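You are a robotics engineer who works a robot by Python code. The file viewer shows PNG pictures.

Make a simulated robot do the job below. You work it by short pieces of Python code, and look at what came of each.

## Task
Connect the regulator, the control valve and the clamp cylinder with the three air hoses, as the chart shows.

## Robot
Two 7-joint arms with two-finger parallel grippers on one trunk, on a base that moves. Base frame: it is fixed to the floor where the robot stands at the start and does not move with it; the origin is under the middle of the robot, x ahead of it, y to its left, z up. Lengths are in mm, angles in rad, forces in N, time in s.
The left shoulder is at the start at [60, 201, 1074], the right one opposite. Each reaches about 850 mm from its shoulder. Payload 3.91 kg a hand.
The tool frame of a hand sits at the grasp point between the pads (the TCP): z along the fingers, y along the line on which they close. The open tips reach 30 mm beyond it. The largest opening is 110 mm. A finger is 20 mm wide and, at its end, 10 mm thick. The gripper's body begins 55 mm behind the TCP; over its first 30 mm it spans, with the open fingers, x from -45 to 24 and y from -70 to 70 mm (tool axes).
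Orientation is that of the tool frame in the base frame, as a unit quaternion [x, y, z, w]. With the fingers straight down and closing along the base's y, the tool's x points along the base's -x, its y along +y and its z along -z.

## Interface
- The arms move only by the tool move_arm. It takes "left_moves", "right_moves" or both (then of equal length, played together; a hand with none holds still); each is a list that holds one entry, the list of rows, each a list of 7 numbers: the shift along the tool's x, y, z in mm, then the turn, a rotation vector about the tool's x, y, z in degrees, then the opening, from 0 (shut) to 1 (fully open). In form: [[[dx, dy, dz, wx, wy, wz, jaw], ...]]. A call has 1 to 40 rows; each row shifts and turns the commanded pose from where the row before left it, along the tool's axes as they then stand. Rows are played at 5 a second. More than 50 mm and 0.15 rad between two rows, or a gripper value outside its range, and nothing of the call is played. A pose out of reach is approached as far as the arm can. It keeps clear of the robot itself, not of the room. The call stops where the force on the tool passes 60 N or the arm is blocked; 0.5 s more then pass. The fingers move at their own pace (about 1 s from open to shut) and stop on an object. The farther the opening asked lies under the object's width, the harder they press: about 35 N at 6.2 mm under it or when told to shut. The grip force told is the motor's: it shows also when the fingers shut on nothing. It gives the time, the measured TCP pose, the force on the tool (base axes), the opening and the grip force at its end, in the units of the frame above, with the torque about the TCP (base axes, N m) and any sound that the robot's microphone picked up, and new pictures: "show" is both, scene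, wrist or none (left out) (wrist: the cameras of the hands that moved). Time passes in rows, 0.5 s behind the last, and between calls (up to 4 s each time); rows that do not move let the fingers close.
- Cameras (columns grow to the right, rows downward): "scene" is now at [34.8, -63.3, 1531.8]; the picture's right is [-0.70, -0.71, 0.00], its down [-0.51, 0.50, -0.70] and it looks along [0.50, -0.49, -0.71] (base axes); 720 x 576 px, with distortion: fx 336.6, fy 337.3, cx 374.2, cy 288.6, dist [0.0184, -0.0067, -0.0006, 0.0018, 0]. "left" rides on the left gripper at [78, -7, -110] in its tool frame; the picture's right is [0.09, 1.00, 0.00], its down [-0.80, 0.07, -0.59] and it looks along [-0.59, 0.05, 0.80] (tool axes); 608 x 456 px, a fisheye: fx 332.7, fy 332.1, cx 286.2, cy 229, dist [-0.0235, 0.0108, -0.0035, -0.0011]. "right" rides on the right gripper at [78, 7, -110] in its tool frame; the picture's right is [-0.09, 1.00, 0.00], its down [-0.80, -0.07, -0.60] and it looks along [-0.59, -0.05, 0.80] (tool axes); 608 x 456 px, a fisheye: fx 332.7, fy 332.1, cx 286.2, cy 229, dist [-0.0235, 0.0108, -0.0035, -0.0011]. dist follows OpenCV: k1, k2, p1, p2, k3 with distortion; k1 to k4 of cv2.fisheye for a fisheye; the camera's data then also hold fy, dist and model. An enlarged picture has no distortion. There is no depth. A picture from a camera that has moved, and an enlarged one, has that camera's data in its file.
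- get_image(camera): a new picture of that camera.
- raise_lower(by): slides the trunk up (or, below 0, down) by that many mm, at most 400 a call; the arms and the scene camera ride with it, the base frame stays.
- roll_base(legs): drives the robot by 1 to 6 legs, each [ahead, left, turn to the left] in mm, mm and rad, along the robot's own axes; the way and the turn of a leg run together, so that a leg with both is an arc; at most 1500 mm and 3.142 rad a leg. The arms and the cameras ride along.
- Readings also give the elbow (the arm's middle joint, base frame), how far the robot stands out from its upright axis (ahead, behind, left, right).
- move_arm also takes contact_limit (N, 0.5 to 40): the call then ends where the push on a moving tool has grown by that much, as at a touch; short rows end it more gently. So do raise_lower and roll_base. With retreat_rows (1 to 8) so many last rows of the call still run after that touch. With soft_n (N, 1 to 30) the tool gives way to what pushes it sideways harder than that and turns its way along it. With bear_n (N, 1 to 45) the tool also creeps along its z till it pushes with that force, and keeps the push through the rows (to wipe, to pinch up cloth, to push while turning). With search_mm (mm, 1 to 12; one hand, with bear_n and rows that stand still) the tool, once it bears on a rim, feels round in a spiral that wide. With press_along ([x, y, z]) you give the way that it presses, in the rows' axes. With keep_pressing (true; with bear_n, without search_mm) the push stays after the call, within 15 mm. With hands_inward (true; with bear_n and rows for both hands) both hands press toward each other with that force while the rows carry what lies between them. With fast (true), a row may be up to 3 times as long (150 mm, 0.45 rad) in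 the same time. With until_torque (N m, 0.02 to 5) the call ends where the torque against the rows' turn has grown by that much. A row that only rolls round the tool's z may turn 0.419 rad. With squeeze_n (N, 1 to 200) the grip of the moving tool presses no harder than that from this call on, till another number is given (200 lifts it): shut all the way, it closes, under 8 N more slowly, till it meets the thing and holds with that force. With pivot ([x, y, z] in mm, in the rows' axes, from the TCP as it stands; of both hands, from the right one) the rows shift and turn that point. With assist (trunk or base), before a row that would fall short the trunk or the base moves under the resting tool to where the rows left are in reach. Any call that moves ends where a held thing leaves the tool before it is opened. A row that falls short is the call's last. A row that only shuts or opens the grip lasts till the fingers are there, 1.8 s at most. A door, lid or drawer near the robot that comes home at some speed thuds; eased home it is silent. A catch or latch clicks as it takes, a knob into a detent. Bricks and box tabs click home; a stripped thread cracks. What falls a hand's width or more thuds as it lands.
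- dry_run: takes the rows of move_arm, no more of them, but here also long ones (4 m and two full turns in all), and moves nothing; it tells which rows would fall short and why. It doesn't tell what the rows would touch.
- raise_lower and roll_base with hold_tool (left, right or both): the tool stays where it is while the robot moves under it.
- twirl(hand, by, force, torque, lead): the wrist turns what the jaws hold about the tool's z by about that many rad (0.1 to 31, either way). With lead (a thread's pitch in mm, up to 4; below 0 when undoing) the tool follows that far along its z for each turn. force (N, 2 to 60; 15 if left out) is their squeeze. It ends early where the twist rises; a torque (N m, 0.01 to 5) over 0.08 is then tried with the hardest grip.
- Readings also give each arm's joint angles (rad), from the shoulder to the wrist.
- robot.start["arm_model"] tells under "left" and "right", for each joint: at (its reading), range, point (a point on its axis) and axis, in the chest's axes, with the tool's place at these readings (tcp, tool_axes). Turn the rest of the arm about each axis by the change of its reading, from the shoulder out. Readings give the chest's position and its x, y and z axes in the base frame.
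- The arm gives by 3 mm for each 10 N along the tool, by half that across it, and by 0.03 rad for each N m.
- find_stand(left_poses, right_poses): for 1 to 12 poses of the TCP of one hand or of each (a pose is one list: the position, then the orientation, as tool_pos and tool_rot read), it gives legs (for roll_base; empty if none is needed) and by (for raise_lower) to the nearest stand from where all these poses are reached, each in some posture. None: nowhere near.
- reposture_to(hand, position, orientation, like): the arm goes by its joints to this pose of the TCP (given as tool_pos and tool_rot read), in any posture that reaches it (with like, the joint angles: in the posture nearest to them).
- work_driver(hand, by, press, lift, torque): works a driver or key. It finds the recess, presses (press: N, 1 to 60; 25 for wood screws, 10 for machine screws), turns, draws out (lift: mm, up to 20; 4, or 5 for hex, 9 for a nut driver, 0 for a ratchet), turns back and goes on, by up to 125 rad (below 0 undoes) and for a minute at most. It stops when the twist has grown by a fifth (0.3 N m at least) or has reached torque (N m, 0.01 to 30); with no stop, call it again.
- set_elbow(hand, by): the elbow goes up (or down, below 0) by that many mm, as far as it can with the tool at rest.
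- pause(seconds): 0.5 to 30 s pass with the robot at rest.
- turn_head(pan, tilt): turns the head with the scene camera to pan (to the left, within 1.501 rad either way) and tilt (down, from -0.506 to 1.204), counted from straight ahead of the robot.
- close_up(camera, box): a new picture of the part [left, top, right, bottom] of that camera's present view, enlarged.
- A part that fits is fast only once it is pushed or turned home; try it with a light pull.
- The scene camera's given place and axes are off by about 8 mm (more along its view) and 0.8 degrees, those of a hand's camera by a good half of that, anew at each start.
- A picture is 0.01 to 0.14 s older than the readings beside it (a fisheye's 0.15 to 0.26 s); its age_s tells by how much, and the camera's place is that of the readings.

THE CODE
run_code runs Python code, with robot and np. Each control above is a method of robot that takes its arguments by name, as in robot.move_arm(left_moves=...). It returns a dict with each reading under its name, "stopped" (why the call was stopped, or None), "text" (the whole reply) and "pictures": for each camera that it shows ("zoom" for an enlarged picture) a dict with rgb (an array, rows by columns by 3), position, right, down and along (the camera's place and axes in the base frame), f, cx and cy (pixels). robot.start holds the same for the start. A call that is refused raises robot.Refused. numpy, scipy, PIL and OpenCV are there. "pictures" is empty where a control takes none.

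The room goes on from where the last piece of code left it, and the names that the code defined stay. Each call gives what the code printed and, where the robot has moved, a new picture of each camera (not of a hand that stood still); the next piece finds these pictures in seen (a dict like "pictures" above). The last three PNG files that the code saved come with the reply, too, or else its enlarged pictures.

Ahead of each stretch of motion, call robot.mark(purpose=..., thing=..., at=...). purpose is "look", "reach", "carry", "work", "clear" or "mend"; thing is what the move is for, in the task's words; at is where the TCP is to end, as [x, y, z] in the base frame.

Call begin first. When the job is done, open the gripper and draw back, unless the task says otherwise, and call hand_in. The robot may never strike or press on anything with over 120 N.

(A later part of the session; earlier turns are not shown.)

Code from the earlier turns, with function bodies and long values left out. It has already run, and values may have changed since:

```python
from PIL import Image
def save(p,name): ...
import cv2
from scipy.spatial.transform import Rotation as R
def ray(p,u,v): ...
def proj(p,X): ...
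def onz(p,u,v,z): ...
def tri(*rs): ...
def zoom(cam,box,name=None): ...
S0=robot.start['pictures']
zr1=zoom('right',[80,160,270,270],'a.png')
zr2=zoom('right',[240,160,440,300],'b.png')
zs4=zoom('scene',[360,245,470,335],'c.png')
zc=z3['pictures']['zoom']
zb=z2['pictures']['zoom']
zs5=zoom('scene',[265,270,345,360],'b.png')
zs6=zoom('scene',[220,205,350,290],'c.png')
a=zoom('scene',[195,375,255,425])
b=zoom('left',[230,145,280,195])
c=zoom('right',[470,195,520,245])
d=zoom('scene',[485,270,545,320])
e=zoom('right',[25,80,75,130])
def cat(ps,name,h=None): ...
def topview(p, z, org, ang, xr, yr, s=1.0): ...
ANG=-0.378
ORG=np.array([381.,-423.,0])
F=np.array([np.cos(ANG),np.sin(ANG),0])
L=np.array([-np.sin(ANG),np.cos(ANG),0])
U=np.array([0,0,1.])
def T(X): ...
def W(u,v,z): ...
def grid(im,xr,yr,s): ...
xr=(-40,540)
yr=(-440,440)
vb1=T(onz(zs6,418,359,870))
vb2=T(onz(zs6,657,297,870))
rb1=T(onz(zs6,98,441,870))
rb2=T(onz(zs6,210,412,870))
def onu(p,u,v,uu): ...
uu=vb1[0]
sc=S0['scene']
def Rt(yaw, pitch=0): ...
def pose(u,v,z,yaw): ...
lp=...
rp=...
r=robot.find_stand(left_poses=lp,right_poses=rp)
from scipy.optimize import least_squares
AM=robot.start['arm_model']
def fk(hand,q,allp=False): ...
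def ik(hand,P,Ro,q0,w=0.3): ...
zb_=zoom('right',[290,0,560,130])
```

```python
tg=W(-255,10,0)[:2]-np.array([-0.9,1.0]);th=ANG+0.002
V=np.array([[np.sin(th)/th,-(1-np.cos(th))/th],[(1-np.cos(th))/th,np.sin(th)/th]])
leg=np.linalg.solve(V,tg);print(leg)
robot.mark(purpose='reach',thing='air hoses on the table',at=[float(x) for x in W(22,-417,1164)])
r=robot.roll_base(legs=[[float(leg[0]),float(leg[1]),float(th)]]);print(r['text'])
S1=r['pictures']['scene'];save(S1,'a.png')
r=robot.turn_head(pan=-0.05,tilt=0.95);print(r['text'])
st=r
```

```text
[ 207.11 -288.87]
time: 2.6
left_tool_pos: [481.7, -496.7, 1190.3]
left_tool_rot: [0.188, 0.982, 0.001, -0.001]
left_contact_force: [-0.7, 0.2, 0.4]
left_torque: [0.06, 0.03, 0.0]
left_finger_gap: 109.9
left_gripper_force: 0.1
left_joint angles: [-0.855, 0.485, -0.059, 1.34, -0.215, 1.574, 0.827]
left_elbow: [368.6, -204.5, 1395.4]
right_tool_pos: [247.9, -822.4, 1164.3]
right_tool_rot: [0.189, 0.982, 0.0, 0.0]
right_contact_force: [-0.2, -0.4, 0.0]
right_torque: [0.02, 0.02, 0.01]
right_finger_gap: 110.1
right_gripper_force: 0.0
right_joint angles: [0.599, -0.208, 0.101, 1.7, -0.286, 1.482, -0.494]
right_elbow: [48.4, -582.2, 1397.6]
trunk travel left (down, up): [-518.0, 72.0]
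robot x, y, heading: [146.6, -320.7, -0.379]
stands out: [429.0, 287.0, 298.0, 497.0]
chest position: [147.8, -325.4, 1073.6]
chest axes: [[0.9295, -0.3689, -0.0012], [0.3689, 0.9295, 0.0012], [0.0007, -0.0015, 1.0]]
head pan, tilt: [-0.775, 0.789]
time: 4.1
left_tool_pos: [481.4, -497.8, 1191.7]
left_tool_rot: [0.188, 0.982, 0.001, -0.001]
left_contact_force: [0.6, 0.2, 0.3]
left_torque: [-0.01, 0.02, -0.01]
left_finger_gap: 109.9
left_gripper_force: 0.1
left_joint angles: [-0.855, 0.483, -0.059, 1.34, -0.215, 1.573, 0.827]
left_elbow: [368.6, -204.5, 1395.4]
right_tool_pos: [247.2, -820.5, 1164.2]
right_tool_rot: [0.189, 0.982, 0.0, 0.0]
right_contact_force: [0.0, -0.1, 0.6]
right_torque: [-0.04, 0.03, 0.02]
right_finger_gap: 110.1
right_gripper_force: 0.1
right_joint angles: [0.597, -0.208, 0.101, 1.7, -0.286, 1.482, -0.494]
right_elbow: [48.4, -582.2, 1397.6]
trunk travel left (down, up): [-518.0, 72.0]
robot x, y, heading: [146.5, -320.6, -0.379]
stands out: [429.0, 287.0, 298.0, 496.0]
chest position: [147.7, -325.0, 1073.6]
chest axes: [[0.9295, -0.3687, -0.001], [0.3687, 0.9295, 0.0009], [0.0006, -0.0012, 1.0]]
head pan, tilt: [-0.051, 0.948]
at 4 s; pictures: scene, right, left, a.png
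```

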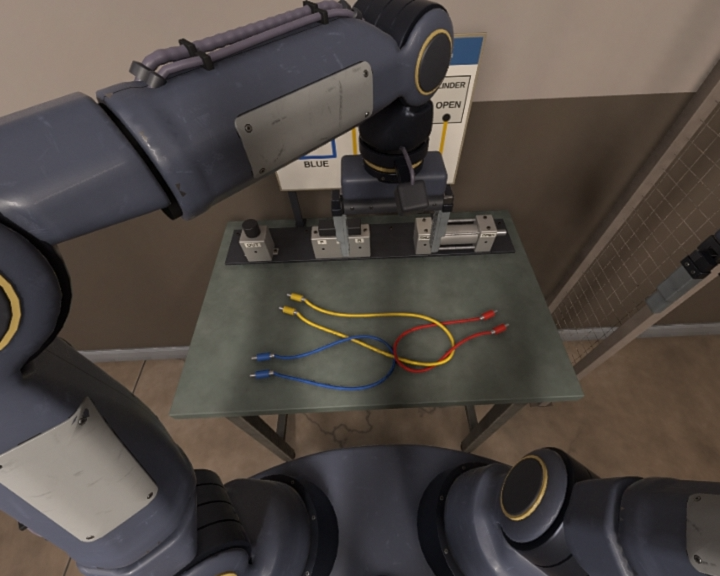

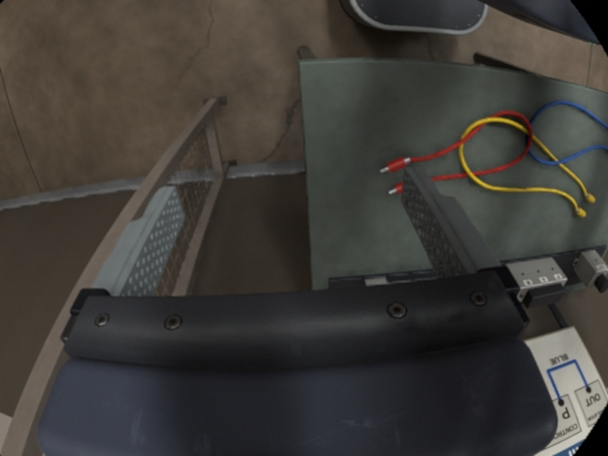

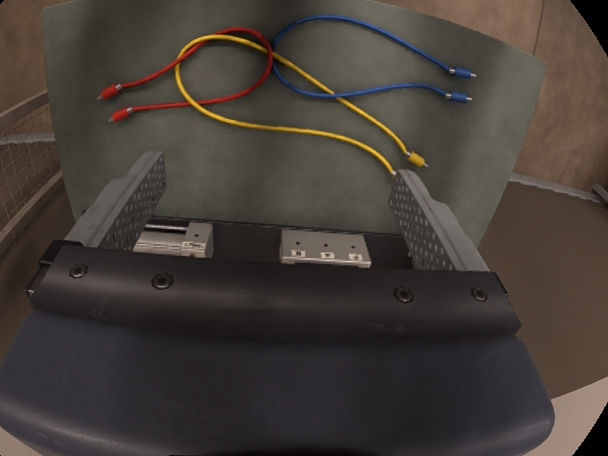

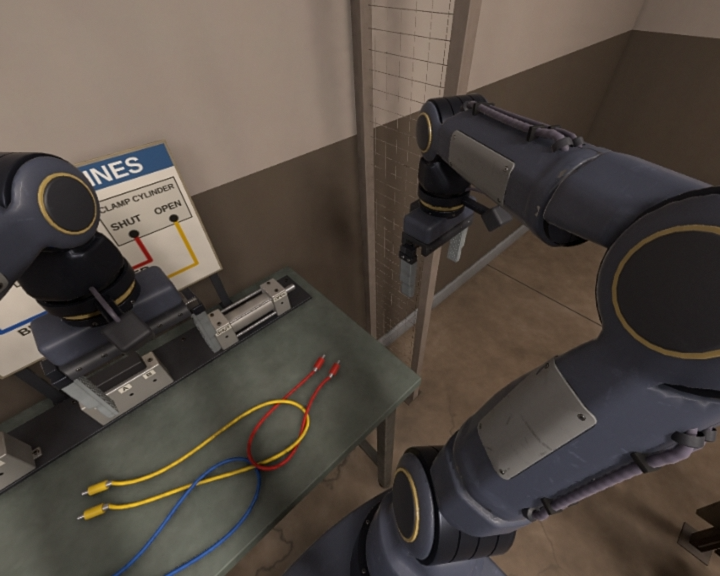

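```python
S2=dict(seen)
def zc_(cam,u,v,w=None):
    if cam=='scene': w=w or 120;h=w*0.8
    else: w=w or 100;h=w
    Wd,Hd=(720,576) if cam=='scene' else (608,456)
    u=np.clip(u,w/2,Wd-w/2);v=np.clip(v,h/2,Hd-h/2)
    return zoom(cam,[round(u-w/2),round(v-h/2),round(u+w/2),round(v+h/2)])
sA=zc_('scene',300,242,150);sB=zc_('scene',460,236);sC=zc_('scene',285,338,130);sD=zc_('scene',455,338,130)
cat([sA,sB],'a.png');cat([sC,sD],'b.png')
lA=zc_('left',130,100);lB=zc_('left',445,95);lC=zc_('left',326,246)
cat([lA,lB,lC],'c.png')
```

```text
[(579, 720, 3), (579, 720, 3)]
[(579, 720, 3), (579, 720, 3)]
[(608, 608, 3), (608, 608, 3), (608, 608, 3)]
at 4 s; pictures: a.png, b.png, c.png
```

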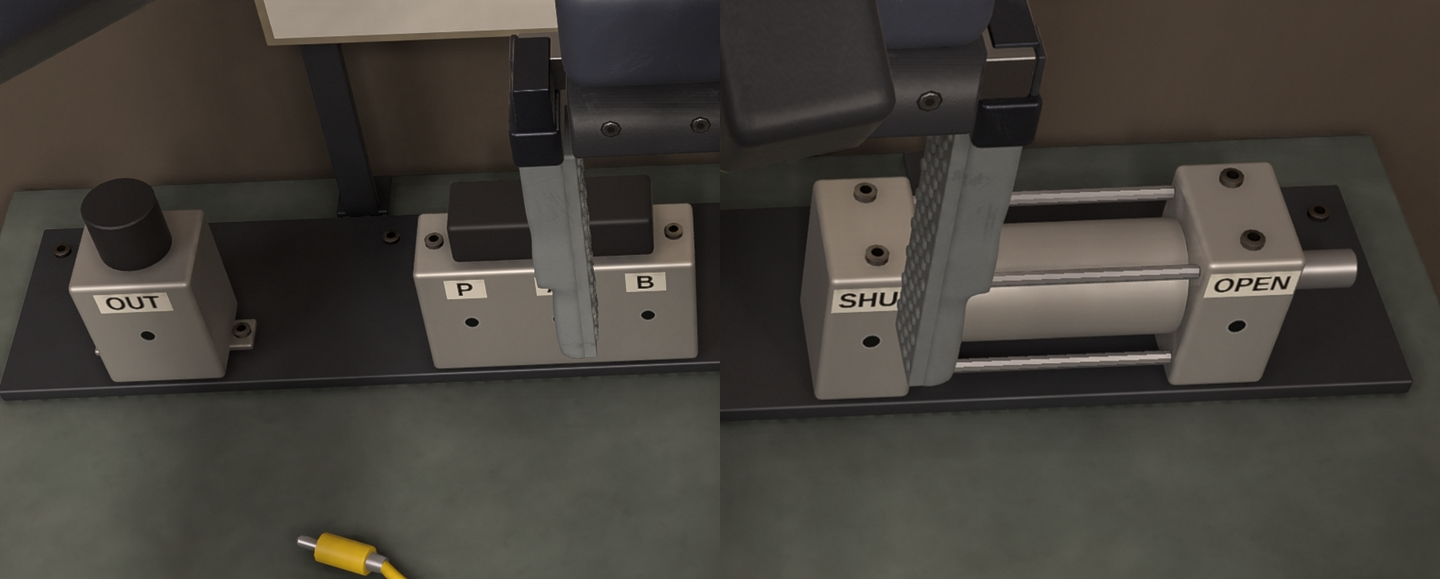

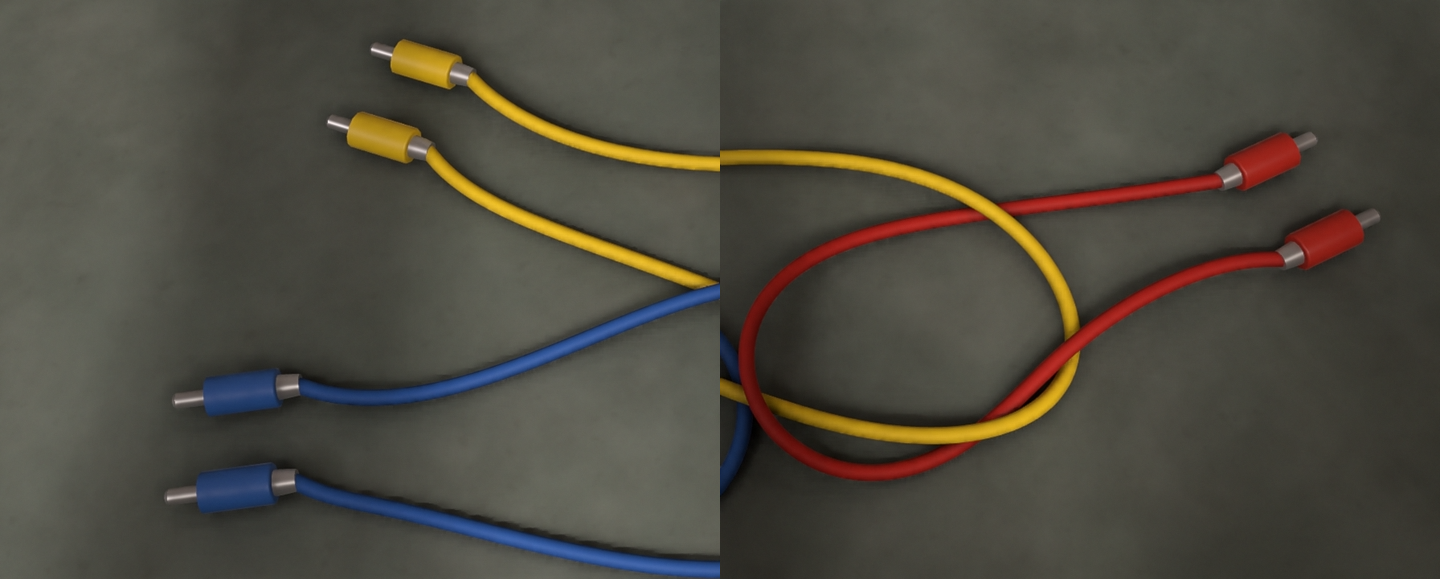

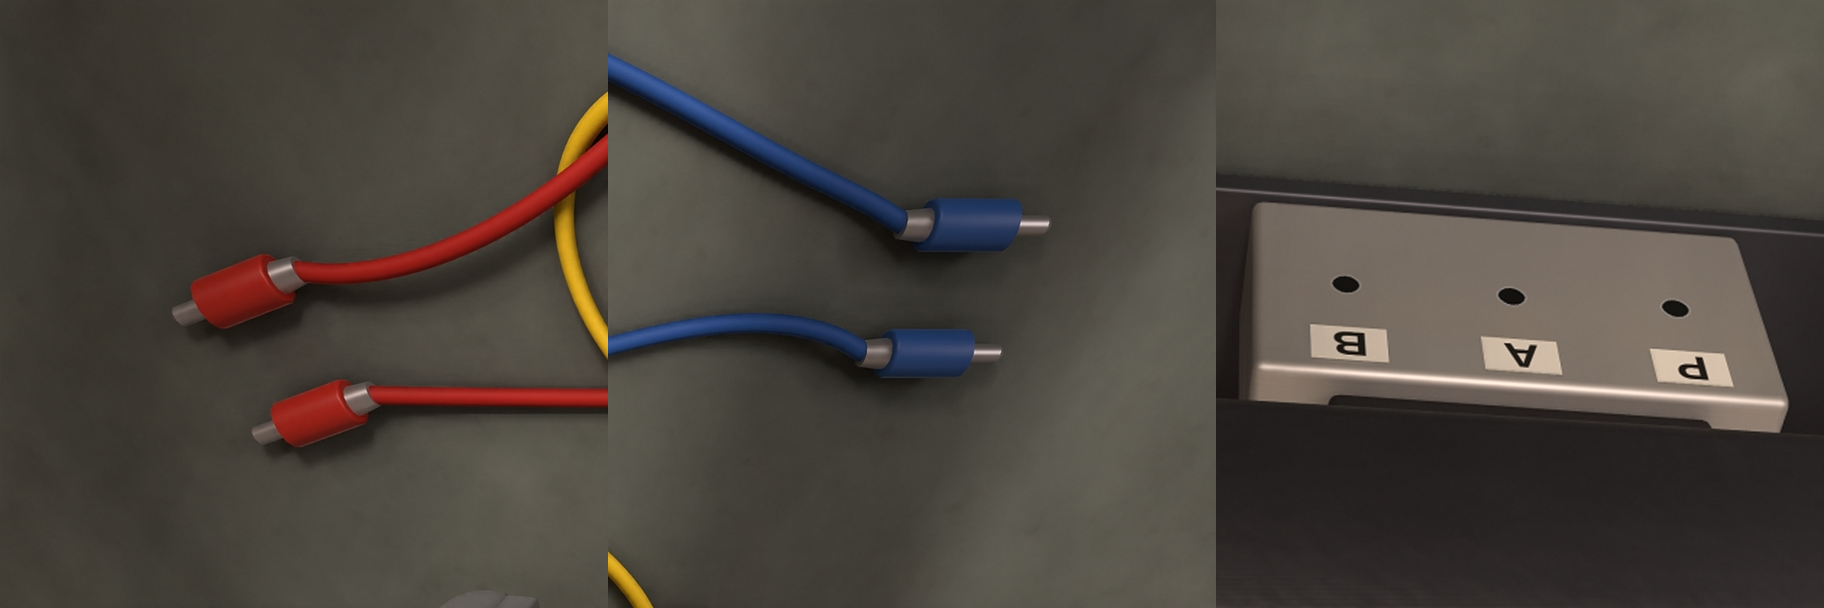

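```python
lD=zc_('left',185,236);lE=zc_('left',415,160)
cat([lD,lE],'a.png')
rA=zc_('right',420,170);rB=zc_('right',565,200,86);rC=zc_('right',560,268,96)
cat([rA,rB,rC],'b.png')
```

```text
[(608, 608, 3), (608, 608, 3)]
[(608, 608, 3), (608, 608, 3), (608, 608, 3)]
at 4 s; pictures: a.png, b.png
```

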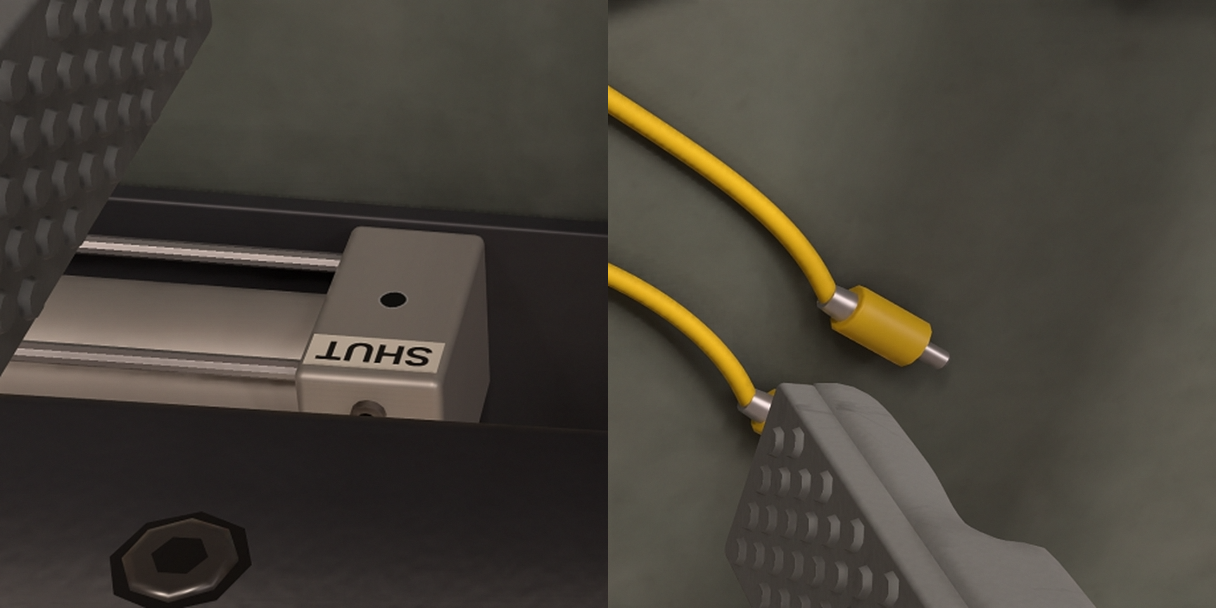

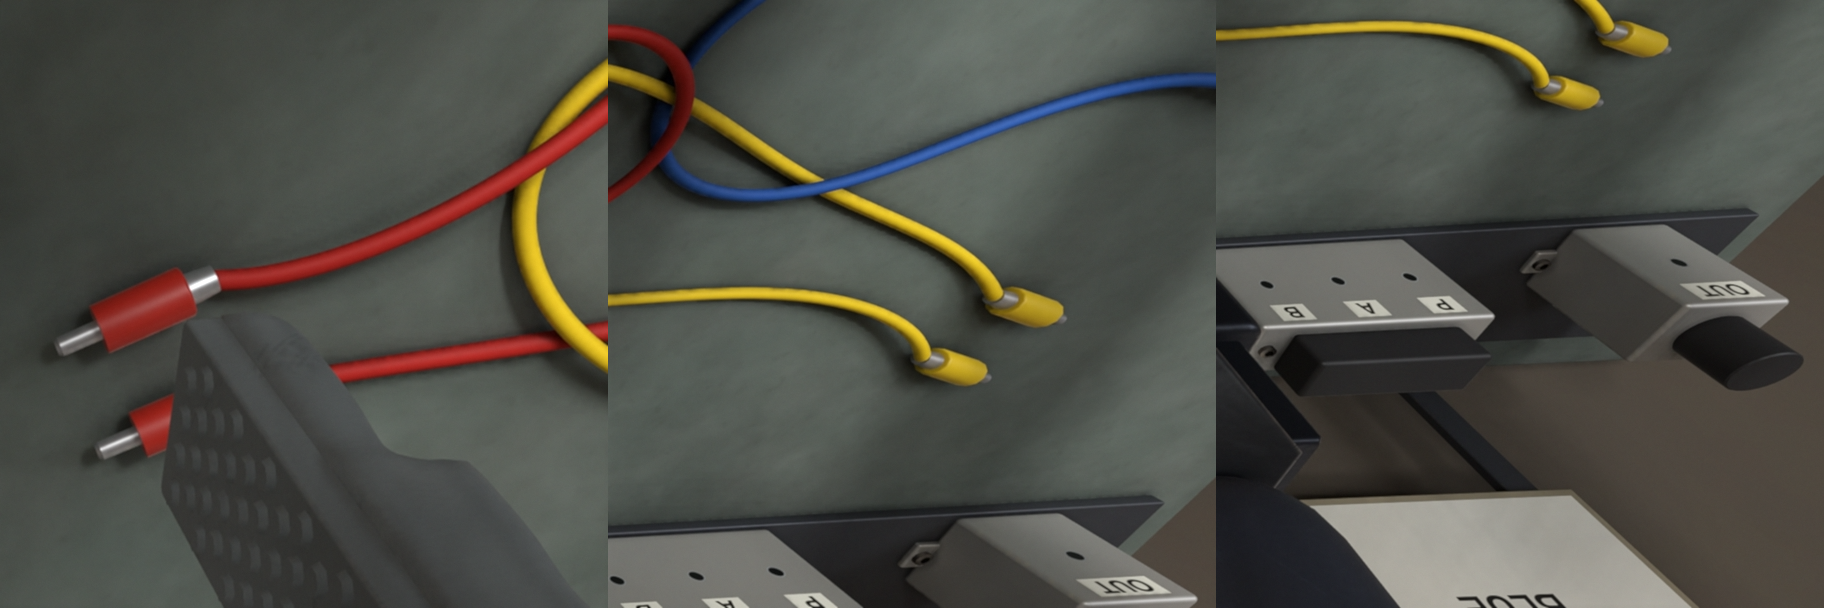

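```python
lF=zc_('left',120,270,130);lG=zc_('left',442,290,130);lH=zc_('left',150,180)
rF=zc_('right',138,315,130);rG=zc_('right',440,300,130);rH=zc_('right',165,215)
cat([lF,lG,lH],'a.png');cat([rF,rG,rH],'b.png')
sE=zc_('scene',393,225,135);save(sE,'c.png')
```

```text
[(608, 608, 3), (608, 608, 3), (608, 608, 3)]
[(608, 608, 3), (608, 608, 3), (608, 608, 3)]
at 4 s; pictures: a.png, b.png, c.png
```

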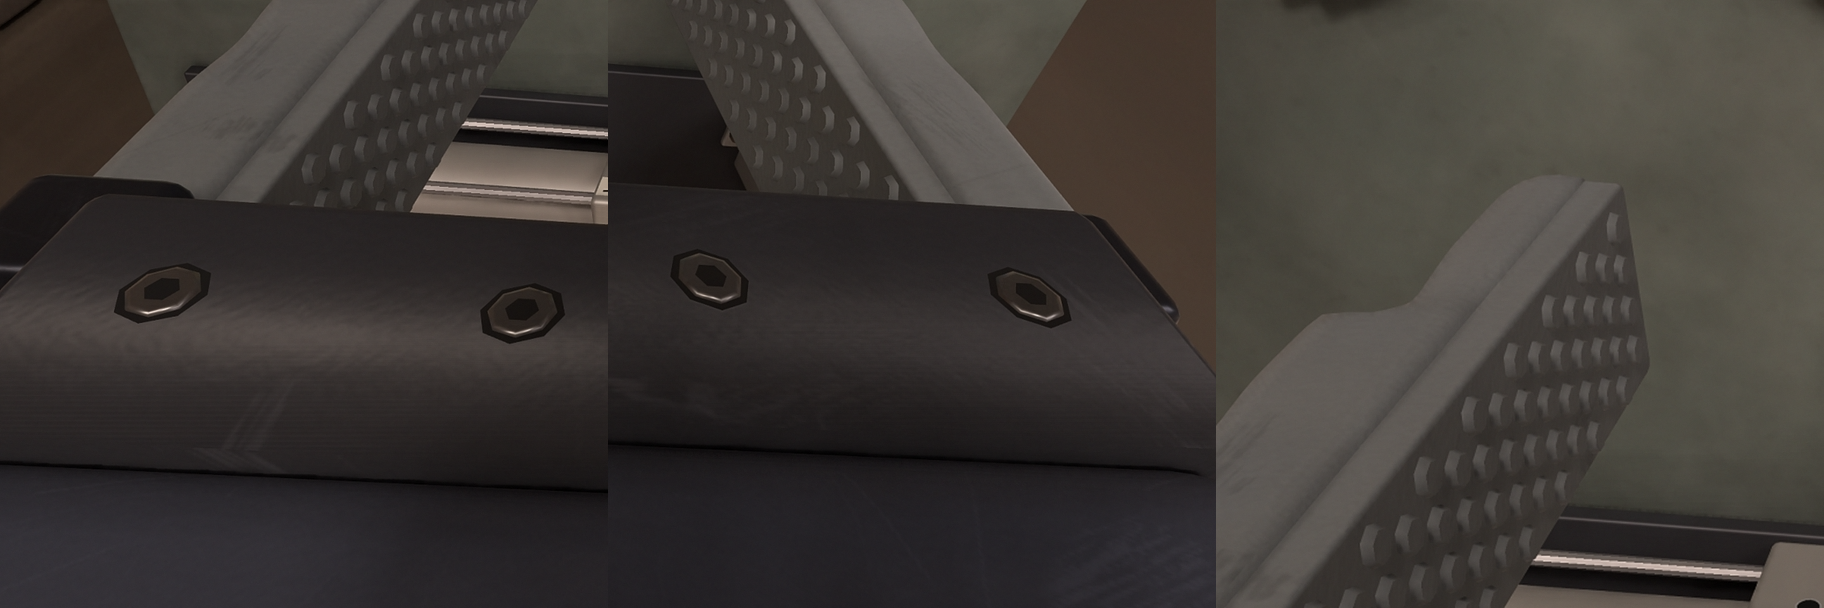

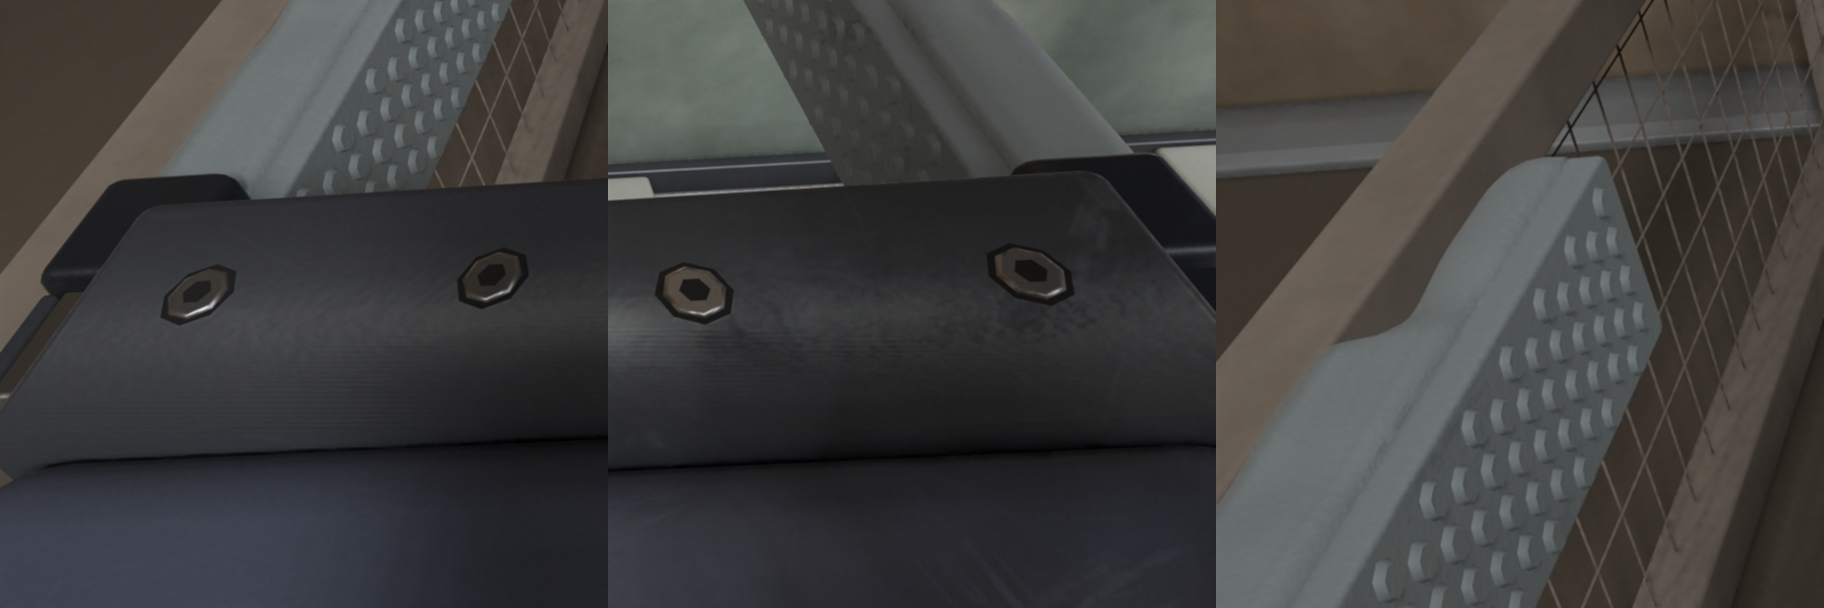

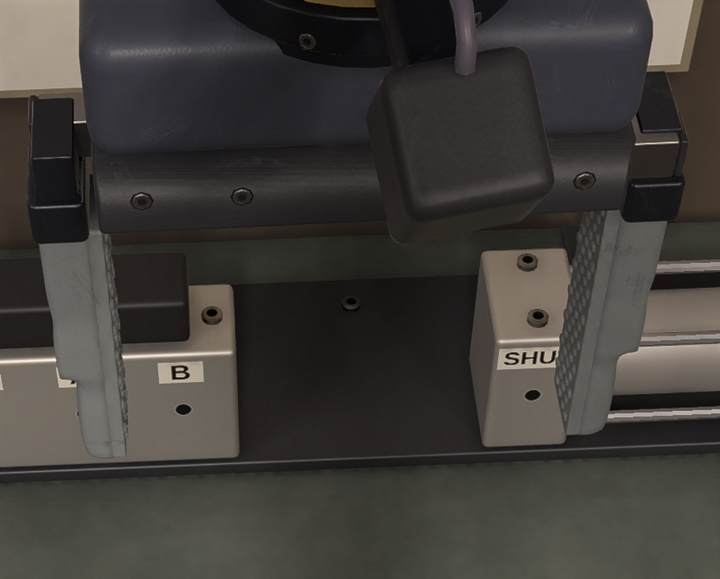

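```python
def camR(p):
    M=np.stack([p['right'],p['down'],p['along']],1);u_,_,v_=np.linalg.svd(M);return u_@v_
VIEWS={};OBS=[]
def addview(name,cam,p,state,stand=1):
    VIEWS[name]=dict(cam=cam,pos=np.array(p['position'],float),R=camR(p),stand=stand,
        tools={h:(np.array(state[h+'_tool_pos'],float),R.from_quat(state[h+'_tool_rot']).as_matrix()) for h in ('left','right')})
def ob(view,pt,zp,u,v,sig=0.5):
    o,d=ray(zp,u,v);OBS.append((view,pt,VIEWS[view]['R'].T@d,sig))
def hole(zp,u,v,rad=18):
    g=zp['rgb'].astype(float).mean(2);u=int(u);v=int(v)
    y0,x0=max(v-rad,0),max(u-rad,0)
    w=g[y0:v+rad+1,x0:u+rad+1];th=(g[v,u]+np.median(np.r_[w[0],w[-1],w[:,0],w[:,-1]]))/2
    n,lab=cv2.connectedComponents((w<th).astype(np.uint8));ys,xs=np.nonzero(lab==lab[v-y0,u-x0])
    return x0+xs.mean(),y0+ys.mean()
for c_ in ('scene','left','right'):
    addview(c_[0]+'0',c_,S0[c_],robot.start,0);addview(c_[0]+'2',c_,S2[c_],st)
for vw,zp,dd in [('s0',zs6,dict(OUT=(135,377),P=(449,298),A=(530,278),B=(610,258))),('s0',zc,dict(SHUT=(402,54))),
   ('s2',sA,dict(OUT=(147,335),P=(472,322),B=(648,315))),('s2',sB,dict(SHUT=(151,341),OPEN=(517,326))),
   ('l2',lC,dict(B=(129,284),A=(295,296),P=(459,308))),('l2',lD,dict(SHUT=(393,299))),
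   ('r2',rC,dict(B=(51,285),A=(122,281),P=(194,277),OUT=(462,262)))]:
    for k,px in dd.items():
        h_=hole(zp,*px,rad=18 if zp is not zc else 8);print(vw,k,px,np.array(h_));ob(vw,k,zp,*h_,0.3)
for vw,zp,dd in [('s0',zs5,dict(Y1t=(214,123),Y1f=(312,121),Y2t=(199,187),Y2f=(298,186),B1t=(148,436),B1f=(257,395),B2t=(176,509),B2f=(288,466))),
   ('s0',zs4,dict(R1f=(499,141),R1t=(551,100),R2f=(569,181),R2t=(621,139))),
   ('r0',zr1,dict(R1t=(106,326),R1f=(175,320),R2t=(72,267),R2f=(143,260))),('r0',zr2,dict(B1t=(516,377),B1f=(450,367),B2f=(477,316))),
   ('s2',sC,dict(Y1t=(373,48),Y1f=(462,74),Y2t=(329,121),Y2f=(420,149),B1t=(174,401),B1f=(288,386),B2t=(167,497),B2f=(284,482))),
   ('s2',sD,dict(R1t=(594,138),R1f=(509,177),R2t=(657,215),R2f=(571,255))),
   ('l2',lA,dict(R2t=(177,316),R2f=(286,273),R1t=(257,435),R1f=(360,397))),
   ('l2',lB,dict(B2t=(440,224),B2f=(308,225),B1t=(391,352),B1f=(266,353))),('l2',lE,dict(Y2t=(337,360),Y2f=(231,303))),
   ('r2',rA,dict(R2t=(58,349),R2f=(203,284),R1t=(98,452))),('r2',rB,dict(Y2f=(394,300),Y1f=(322,360)))]:
    for k,px in dd.items(): ob(vw,k,zp,*px,0.7)
ob('s0','CL',a,250,270,1);ob('l0','CL',b,325,336,1);ob('r0','CL',c,325,347,1)
ob('s0','CR',d,403,274,1);ob('r0','CR',e,294,304,1)
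# gripper features: (hand,kind,sx,sy)
for vw,zp,px,key,sg in [('l2',lF,(162,292),('left','s2',1,-1),.15),('l2',lF,(522,312),('left','s1',1,-1),.15),('l2',lG,(102,278),('left','s1',1,1),.15),('l2',lG,(422,296),('left','s2',1,1),.15),
  ('r2',rF,(198,294),('right','s2',1,-1),.15),('r2',rF,(493,277),('right','s1',1,-1),.15),('r2',rG,(86,292),('right','s1',1,1),.15),('r2',rG,(422,273),('right','s2',1,1),.15),
  ('s2',sE,(142,201),('left','s2',1,1),.3),('s2',sE,(242,196),('left','s1',1,1),.3),('s2',sE,(584,181),('left','s2',1,-1),.3),
  ('l2',lH,(406,184),('left','f',1,-1),.3),('l2',lH,(434,366),('left','f',-1,-1),.4),('l2',lE,(171,383),('left','f',1,1),.3),('l2',lE,(117,550),('left','f',-1,1),.4),
  ('r2',rH,(388,156),('right','f',1,-1),.3),('r2',rH,(446,325),('right','f',-1,-1),.4),('r2',rA,(186,318),('right','f',1,1),.3),('r2',rA,(161,490),('right','f',-1,1),.4),
  ('s2',sE,(124,456),('left','f',1,1),.6),('s2',sE,(567,434),('left','f',1,-1),.6)]:
    ob(vw,key,zp,*px,sg)
CAMS=['scene','left','right'];PTS={};CAL={c_:np.zeros(6) for c_ in CAMS};VN={};KNOWN=[]
def solve(verbose=True):
    global PTS,CAL,VN,GP
    names=sorted({o[1] for o in OBS if isinstance(o[1],str)});vn=list(VIEWS)
    for n in names:
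        if n not in PTS:
            rs=[(VIEWS[v]['pos'],VIEWS[v]['R']@d) for v,p,d,s in OBS if p==n]
            o,d_=rs[0];PTS[n]=o+d_*((905 if n.isalpha() and n.isupper() and n[0]!='C' else 872)-o[2])/d_[2]
    x0=np.r_[np.concatenate([CAL[c_] for c_ in CAMS]),np.zeros(3),[20,25,47,-63,9.5,30],np.zeros(6*len(vn)),np.concatenate([PTS[n] for n in names])]
    def un(x): return {c_:x[6*i:6*i+6] for i,c_ in enumerate(CAMS)},x[18:21],x[21:27],{v:x[27+6*i:33+6*i] for i,v in enumerate(vn)},{n:x[27+6*len(vn)+3*i:30+6*len(vn)+3*i] for i,n in enumerate(names)}
    def f(x,det=False):
        cal,s0,g,vv,P=un(x);res=[];poses={};dl=[]
        for v in vn:
            V_=VIEWS[v];c6=cal[V_['cam']]+vv[v]
            o=V_['pos']+V_['R']@c6[:3];Rm=V_['R']@R.from_rotvec(c6[3:]/1000).as_matrix()
            if V_['stand']==0:
                Rz=R.from_euler('z',s0[2]/1000).as_matrix();o=Rz@o+[s0[0],s0[1],0];Rm=Rz@Rm
            poses[v]=(o,Rm)
        for v,p,d_,s in OBS:
            if isinstance(p,str): X=P[p]
            else:
                h,k,sx,sy=p;tp,tR=VIEWS[v]['tools'][h]
                loc={'s1':[g[0],sy*g[1],g[3]],'s2':[g[0],sy*g[2],g[3]],'f':[sx*g[4],sy*55,g[5]]}[k];X=tp+tR@np.array(loc)
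            o,Rm=poses[v];Xc=Rm.T@(X-o);e_=Xc-d_*(Xc@d_);res.append(e_/s);dl.append((v,p,round(float(np.linalg.norm(e_)),2)))
        for c_ in CAMS: res.append(cal[c_]/(np.array([5,5,8,9,9,9]) if c_=='scene' else np.array([3,3,4,5,5,5])))
        res.append(s0/[1.5,1.5,2]);res.append((g[4:]-[9.5,30])/[1,.7])
        for v in vn: res.append(vv[v]/[.5,.5,.5,1,1,1])
        ports=[n for n in ('OUT','P','A','B','SHUT','OPEN') if n in P]
        zz=np.array([P[n][2] for n in ports]);res.append((zz-zz.mean())/0.4)
        zz=np.array([P[n][2] for n in names if len(n)==3 and n[2] in 'tf']);res.append((zz-zz.mean())/0.7)
        for n,X,s in KNOWN: res.append((T(P[n])-X)/s)
        return dl if det else np.concatenate(res)
    s=least_squares(f,x0,loss='soft_l1',f_scale=2.0,x_scale=1.0)
    CAL,s0,GP,VN,PTS=un(s.x)
    cov=np.linalg.pinv(s.jac.T@s.jac);sd=un(np.sqrt(np.diag(cov)))
    if verbose:
        print('cost',s.cost,'s0',s0,'g',GP)
        for c_ in CAMS: print(c_,CAL[c_],sd[0][c_])
        for n in names: print(n,T(PTS[n]),sd[4][n])
        print([d_ for d_ in f(s.x,True) if d_[2]>1.0])
solve()
```

```text
s0 OUT (135, 377) [135.04 377.45]
s0 P (449, 298) [449.21 298.4 ]
s0 A (530, 278) [530.5  278.11]
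s0 B (610, 258) [609.66 258.28]
s0 SHUT (402, 54) [402.46  53.69]
s2 OUT (147, 335) [147.4  335.23]
s2 P (472, 322) [471.56 321.98]
s2 B (648, 315) [647.54 314.64]
s2 SHUT (151, 341) [150.87 341.01]
s2 OPEN (517, 326) [516.38 325.87]
l2 B (129, 284) [129.44 283.84]
l2 A (295, 296) [295.1  295.94]
l2 P (459, 308) [458.93 308.14]
l2 SHUT (393, 299) [392.84 299.37]
r2 B (51, 285) [ 50.48 284.31]
r2 A (122, 281) [121.5 280.5]
r2 P (194, 277) [193.35 276.59]
r2 OUT (462, 262) [462.5  262.19]
cost 23.33347236715401 s0 [ 0.81 -1.85 -0.85] g [ 22.9   24.88  45.38 -62.9    9.54  29.82]
scene [-1.35 -2.58 20.09  1.5  -8.22  9.94] [0.87 1.27 1.15 2.15 1.66 1.42]
left [ 1.06  4.13  4.3  -0.94  3.6   1.4 ] [0.51 0.72 0.82 2.38 1.82 1.45]
right [  0.98  -4.07   1.18  -2.39 -10.1    1.19] [0.55 0.72 0.79 2.21 1.44 1.31]
A [373.11  57.97 895.5 ] [1.33 0.72 1.39]
B [372.63  13.34 895.49] [1.26 0.69 1.37]
B1f [116.38 204.84 859.53] [1.05 0.95 1.33]
B1t [112.86 246.5  859.48] [1.08 1.03 1.33]
B2f [ 78.79 201.77 859.6 ] [0.99 0.95 1.33]
B2t [ 75.46 243.42 859.74] [1.03 1.05 1.34]
CL [ 12.02 388.7  847.98] [1.81 1.43 2.34]
CR [  -0.32 -398.48  854.  ] [1.61 6.86 7.06]
OPEN [ 369.33 -294.89  895.52] [1.17 1.12 1.45]
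OUT [375.41 266.64 895.52] [1.64 1.01 1.46]
P [373.62 102.74 895.5 ] [1.38 0.76 1.39]
R1f [ 178.73 -247.66  859.38] [0.92 0.86 1.37]
R1t [ 194.78 -285.71  858.98] [0.91 0.73 1.28]
R2f [ 142.18 -262.41  859.8 ] [0.83 0.67 1.28]
R2t [ 158.48 -300.72  859.03] [0.86 0.71 1.28]
SHUT [ 370.96 -145.77  895.58] [1.2  0.84 1.45]
Y1f [253.63 149.52 859.45] [1.35 0.89 1.36]
Y1t [269.4  188.33 859.26] [1.54 1.01 1.4 ]
Y2f [218.53 164.1  859.18] [1.23 0.87 1.35]
Y2t [233.79 202.51 859.48] [1.32 0.96 1.36]
[]
at 4 s; pictures: none, as the robot has not moved
```

```python
from scipy.interpolate import PchipInterpolator, CubicSpline
def cray(cam,parent,zp,u,v):
    o,d=ray(zp,u,v);Rc=camR(parent);c6=CAL[cam]
    return o+Rc@c6[:3], Rc@R.from_rotvec(c6[3:]/1000).as_matrix()@Rc.T@d
def cproj(cam,parent,zp,X):
    Rc=camR(parent);c6=CAL[cam];o=np.array(zp['position']);X=np.atleast_2d(X)
    M=Rc@R.from_rotvec(c6[3:]/1000).as_matrix()@Rc.T
    return proj(zp,o+(X-o-Rc@c6[:3])@M)
def hitz(r_,z): o,d=r_;return o+d*(z-o[2])/d[2]
def wid(cam,par,zp,p1,p2,X):
    o,d1=cray(cam,par,zp,*p1);o,d2=cray(cam,par,zp,*p2);return np.linalg.norm(d1-d2)*np.linalg.norm(X-o)
print('body dia',wid('left',S2['left'],lB,(320,329),(320,377),PTS['B1f']),wid('scene',S2['scene'],sC,(238,373),(243,412),PTS['B1f']))
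print('stem',wid('left',S2['left'],lB,(380,344),(380,361),PTS['B1t']),'hole',wid('left',S2['left'],lC,(116,283),(143,285),PTS['B']))
YAWP=-0.0108
def plug(n):
    t,f_=T(PTS[n+'t']),T(PTS[n+'f']);d_=t-f_;yaw=np.arctan2(d_[1],d_[0]);d_=np.array([np.cos(yaw),np.sin(yaw),0])
    return (t+f_)/2-d_*(3.8+2.0),yaw
for n in ('R1','R2','Y1','Y2','B1','B2'): print(n,plug(n)[0],np.degrees(plug(n)[1]))
CMD={};JAW={'left':1.,'right':1.}
def sync(h,s): CMD[h]=(np.array(s[h+'_tool_pos'],float),R.from_quat(s[h+'_tool_rot']))
def yawof(Rr):
    x=-Rr.as_matrix()[:,0];return np.arctan2(x@L,x@F)
for h in ('left','right'): sync(h,st)
def plan(h,wps,n=None,vmax=45,wmax=0.135,ramp=2.0):
    # wps: list of (u,v,z,yaw,opening_mm); smooth path from the commanded pose
    p0,R0=CMD[h];y0=yawof(R0);res0=(R0*Rt(y0).inv()).as_rotvec()
    A=np.array([list(T(p0))+[y0,JAW[h]*110]]+[list(w) for w in wps],float)
    seg=np.maximum(np.linalg.norm(np.diff(A[:,:3],axis=0),axis=1)/vmax,np.abs(np.diff(A[:,3]))/wmax)+1e-3
    t=np.r_[0,np.cumsum(seg)];sp=PchipInterpolator(t,A);tt=np.linspace(0,t[-1],600);D=sp(tt)
    ds=np.maximum(np.linalg.norm(np.diff(D[:,:3],axis=0),axis=1)/vmax,np.abs(np.diff(D[:,3]))/wmax)+1e-9;s=np.r_[0,np.cumsum(ds)]
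    if n is None: n=int(np.ceil(s[-1]+ramp))
    x=np.linspace(0,n,n*50+1);vv=np.minimum(1,np.minimum(x,n-x)/ramp);cs=np.r_[0,np.cumsum((vv[1:]+vv[:-1])/2)];fr=(cs/cs[-1])[50::50]
    Q=sp(np.interp(fr*s[-1],s,tt));rows=[];p,Rr=p0,R0
    for q,f_ in zip(Q,fr):
        pn=W(*q[:3]);Rn=R.from_rotvec(res0*(1-f_))*Rt(q[3])
        rows.append([float(z) for z in np.r_[Rr.inv().apply(pn-p),np.degrees((Rr.inv()*Rn).as_rotvec()),np.clip(q[4]/110,0,1)]]);p,Rr=pn,Rn
    return rows
def advance(h,rows):
    p,Rr=CMD[h]
    for r_ in rows: p=p+Rr.apply(r_[:3]);Rr=Rr*R.from_rotvec(np.radians(r_[3:6]))
    CMD[h]=(p,Rr);JAW[h]=rows[-1][6]
def report(h,s):
    Rm=R.from_quat(s[h+'_tool_rot']);f_=np.array(s[h+'_contact_force']);z_=Rm.as_matrix()[:,2]
    print(h,'meas',T(s[h+'_tool_pos']),'cmd',T(CMD[h][0]),'yaw %.2f/%.2f'%(np.degrees(yawof(Rm)),np.degrees(yawof(CMD[h][1]))),'lean(u,v)deg',np.degrees([z_@F,z_@L]),'F',np.array([f_@F,f_@L,f_[2]]),'gap',s[h+'_finger_gap'],'grip',s[h+'_gripper_force'],'q',np.array(s[h+'_joint angles']))
def play(left=None,right=None,full=False,**kw):
    global st
    if left: kw['left_moves']=[left]
    if right: kw['right_moves']=[right]
    st=robot.move_arm(**kw)
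    for h,rows in (('left',left),('right',right)):
        if rows:
            advance(h,rows);report(h,st)
            if st['stopped'] or 'bear_n' in kw or 'soft_n' in kw: sync(h,st)
    known=set(robot.start.keys())
    print('t',st['time'],'stopped:',st['stopped'],'|',' / '.join(l for l in st['text'].split('\n') if full or l.split(':')[0] not in known))
    return st
g,yw=plug('R1')
wr=[(g[0],g[1],990,yw*0.97,34),(g[0],g[1],930,yw,30)]
wl=[(100,400,1100,np.radians(60),30)]
n=max(len(plan('right',wr)),len(plan('left',wl)));print(n)
rr=plan('right',wr,n);rl=plan('left',wl,n)
print(robot.dry_run(left_moves=[rl],right_moves=[rr])['text'])
```

```text
body dia 14.736112755101434 14.419094634810111
stem 5.344389592253698 hole 7.211677715657943
R1 [ 184.5  -261.34  859.18] -67.12831853556436
R2 [ 148.06 -276.23  859.42] -66.95826590000856
Y1 [259.33 163.55 859.35] 67.88215326304665
Y2 [224.02 177.92 859.33] 68.34117034827159
B1 [115.11 219.89 859.51] 94.83304683521501
B2 [ 77.59 216.81 859.67] 94.57679614711382
13
every row is in reach
at 4 s; pictures: scene
```

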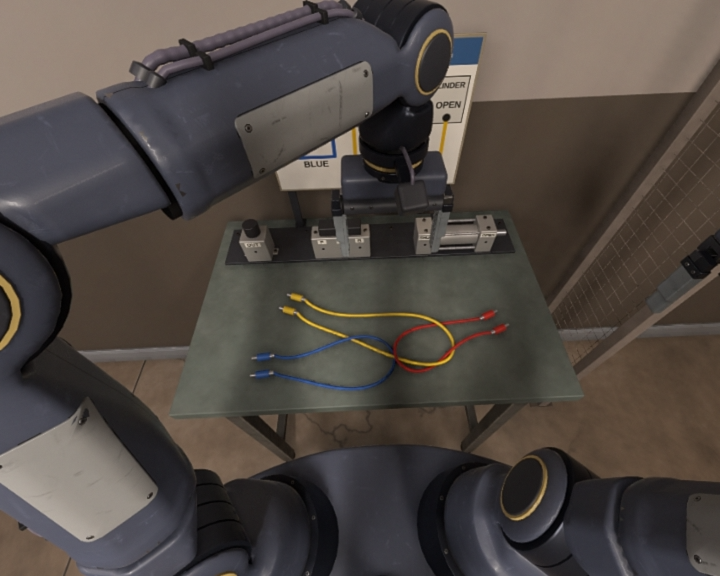

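```python
def mark(purpose,thing,uvz): robot.mark(purpose=purpose,thing=thing,at=[round(float(x),1) for x in W(*uvz[:3])])
mark('reach','red air hose, first plug',(g[0],g[1],885))
play(left=rl,right=rr)
```

```text
left meas [  99.55  400.95 1098.1 ] cmd [ 100.  400. 1100.] yaw 59.83/60.00 lean(u,v)deg [-0.07  0.09] F [-0.35  0.08 -0.6 ] gap 29.1 grip 0.1 q [-0.25  0.01 -0.59  1.74 -0.34  1.29  0.78]
right meas [ 182.81 -260.95  931.7 ] cmd [ 184.5  -261.34  930.  ] yaw -66.88/-67.13 lean(u,v)deg [0. 0.] F [-0.02 -0.76  0.2 ] gap 29.4 grip 0.1 q [ 0.34  0.49  0.29  1.87 -0.65  0.88  1.53]
t 8.4 stopped: None | left joints allow a turn about the tool's z of: [3.665, -2.094] / right joints allow a turn about the tool's z of: [2.967, -4.887]
at 8 s; pictures: scene, right, left
```

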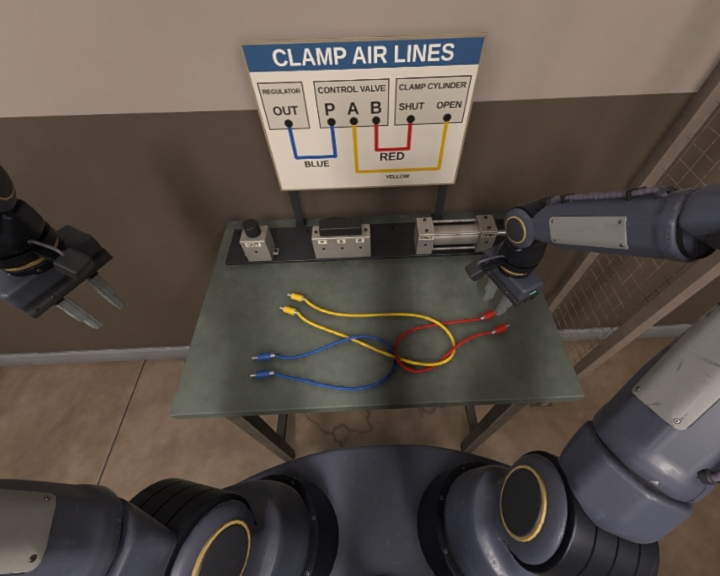

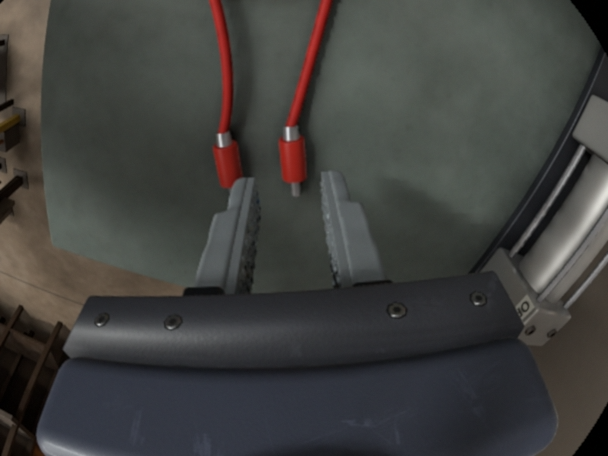

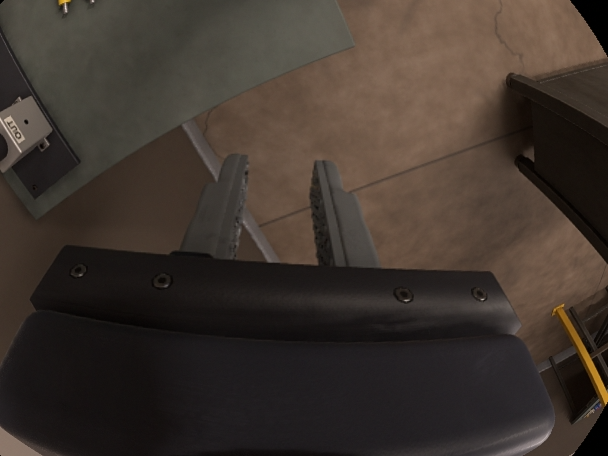

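```python
S3=dict(seen)
# camera-to-tool transforms from the start readings
C2T={}
for h in ('left','right'):
    tR=R.from_quat(robot.start[h+'_tool_rot']).as_matrix();print(h,tR.T@(S0[h]['position']-np.array(robot.start[h+'_tool_pos'])));print((tR.T@camR(S0[h])).round(4).tolist())
    tR=R.from_quat(st[h+'_tool_rot']).as_matrix();print(h,tR.T@(S3[h]['position']-np.array(st[h+'_tool_pos'])));print((tR.T@camR(S3[h])).round(4).tolist())
    v_=VIEWS[h[0]+'2'];print(v_['tools'][h][1].T@(v_['pos']-v_['tools'][h][0]))
r3a=zc_('right',265,160,120);r3b=zc_('right',520,290,110);l3a=zc_('left',50,130,100);s3a=zc_('scene',305,242,150)
cat([r3a,r3b,l3a],'a.png');save(s3a,'b.png')
for n_ in ('R1t','R1f','R2f'): print(n_,cproj('right',S3['right'],r3a,PTS[n_]))
print(cproj('right',S3['right'],r3b,PTS['OPEN']),cproj('left',S3['left'],l3a,PTS['OUT']))
print(S3['scene']['position'],S2['scene']['position'],st['chest position'])
print(robot.get_image(camera='right')['text'])
```

```text
left [  79.1   -6.5 -109.2]
[[0.0872, -0.8015, -0.5916], [0.9962, 0.0694, 0.0528], [-0.0013, -0.594, 0.8045]]
left [  77.22   -8.47 -112.27]
[[0.0881, -0.8012, -0.5919], [0.9961, 0.07, 0.0536], [-0.0015, -0.5943, 0.8042]]
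[  76.64   -6.09 -108.33]
right [  77.12    7.02 -109.63]
[[-0.0882, -0.8007, -0.5925], [0.9961, -0.0713, -0.0519], [-0.0007, -0.5948, 0.8039]]
right [  78.04    7.19 -109.5 ]
[[-0.0875, -0.8022, -0.5906], [0.9962, -0.0699, -0.0526], [0.0009, -0.593, 0.8052]]
[  76.58    4.6  -110.  ]
[(608, 608, 3), (608, 608, 3), (608, 608, 3)]
R1t [446.62 505.56]
R1f [419.83 209.08]
R2f [ 91.18 233.27]
[158.52 282.01] [240.9  286.25]
[ 192.8 -345.7 1518.4] [ 191.7 -346.9 1518.6] [148.1, -324.8, 1073.1]
taken
at 8 s; pictures: a.png, b.png
```

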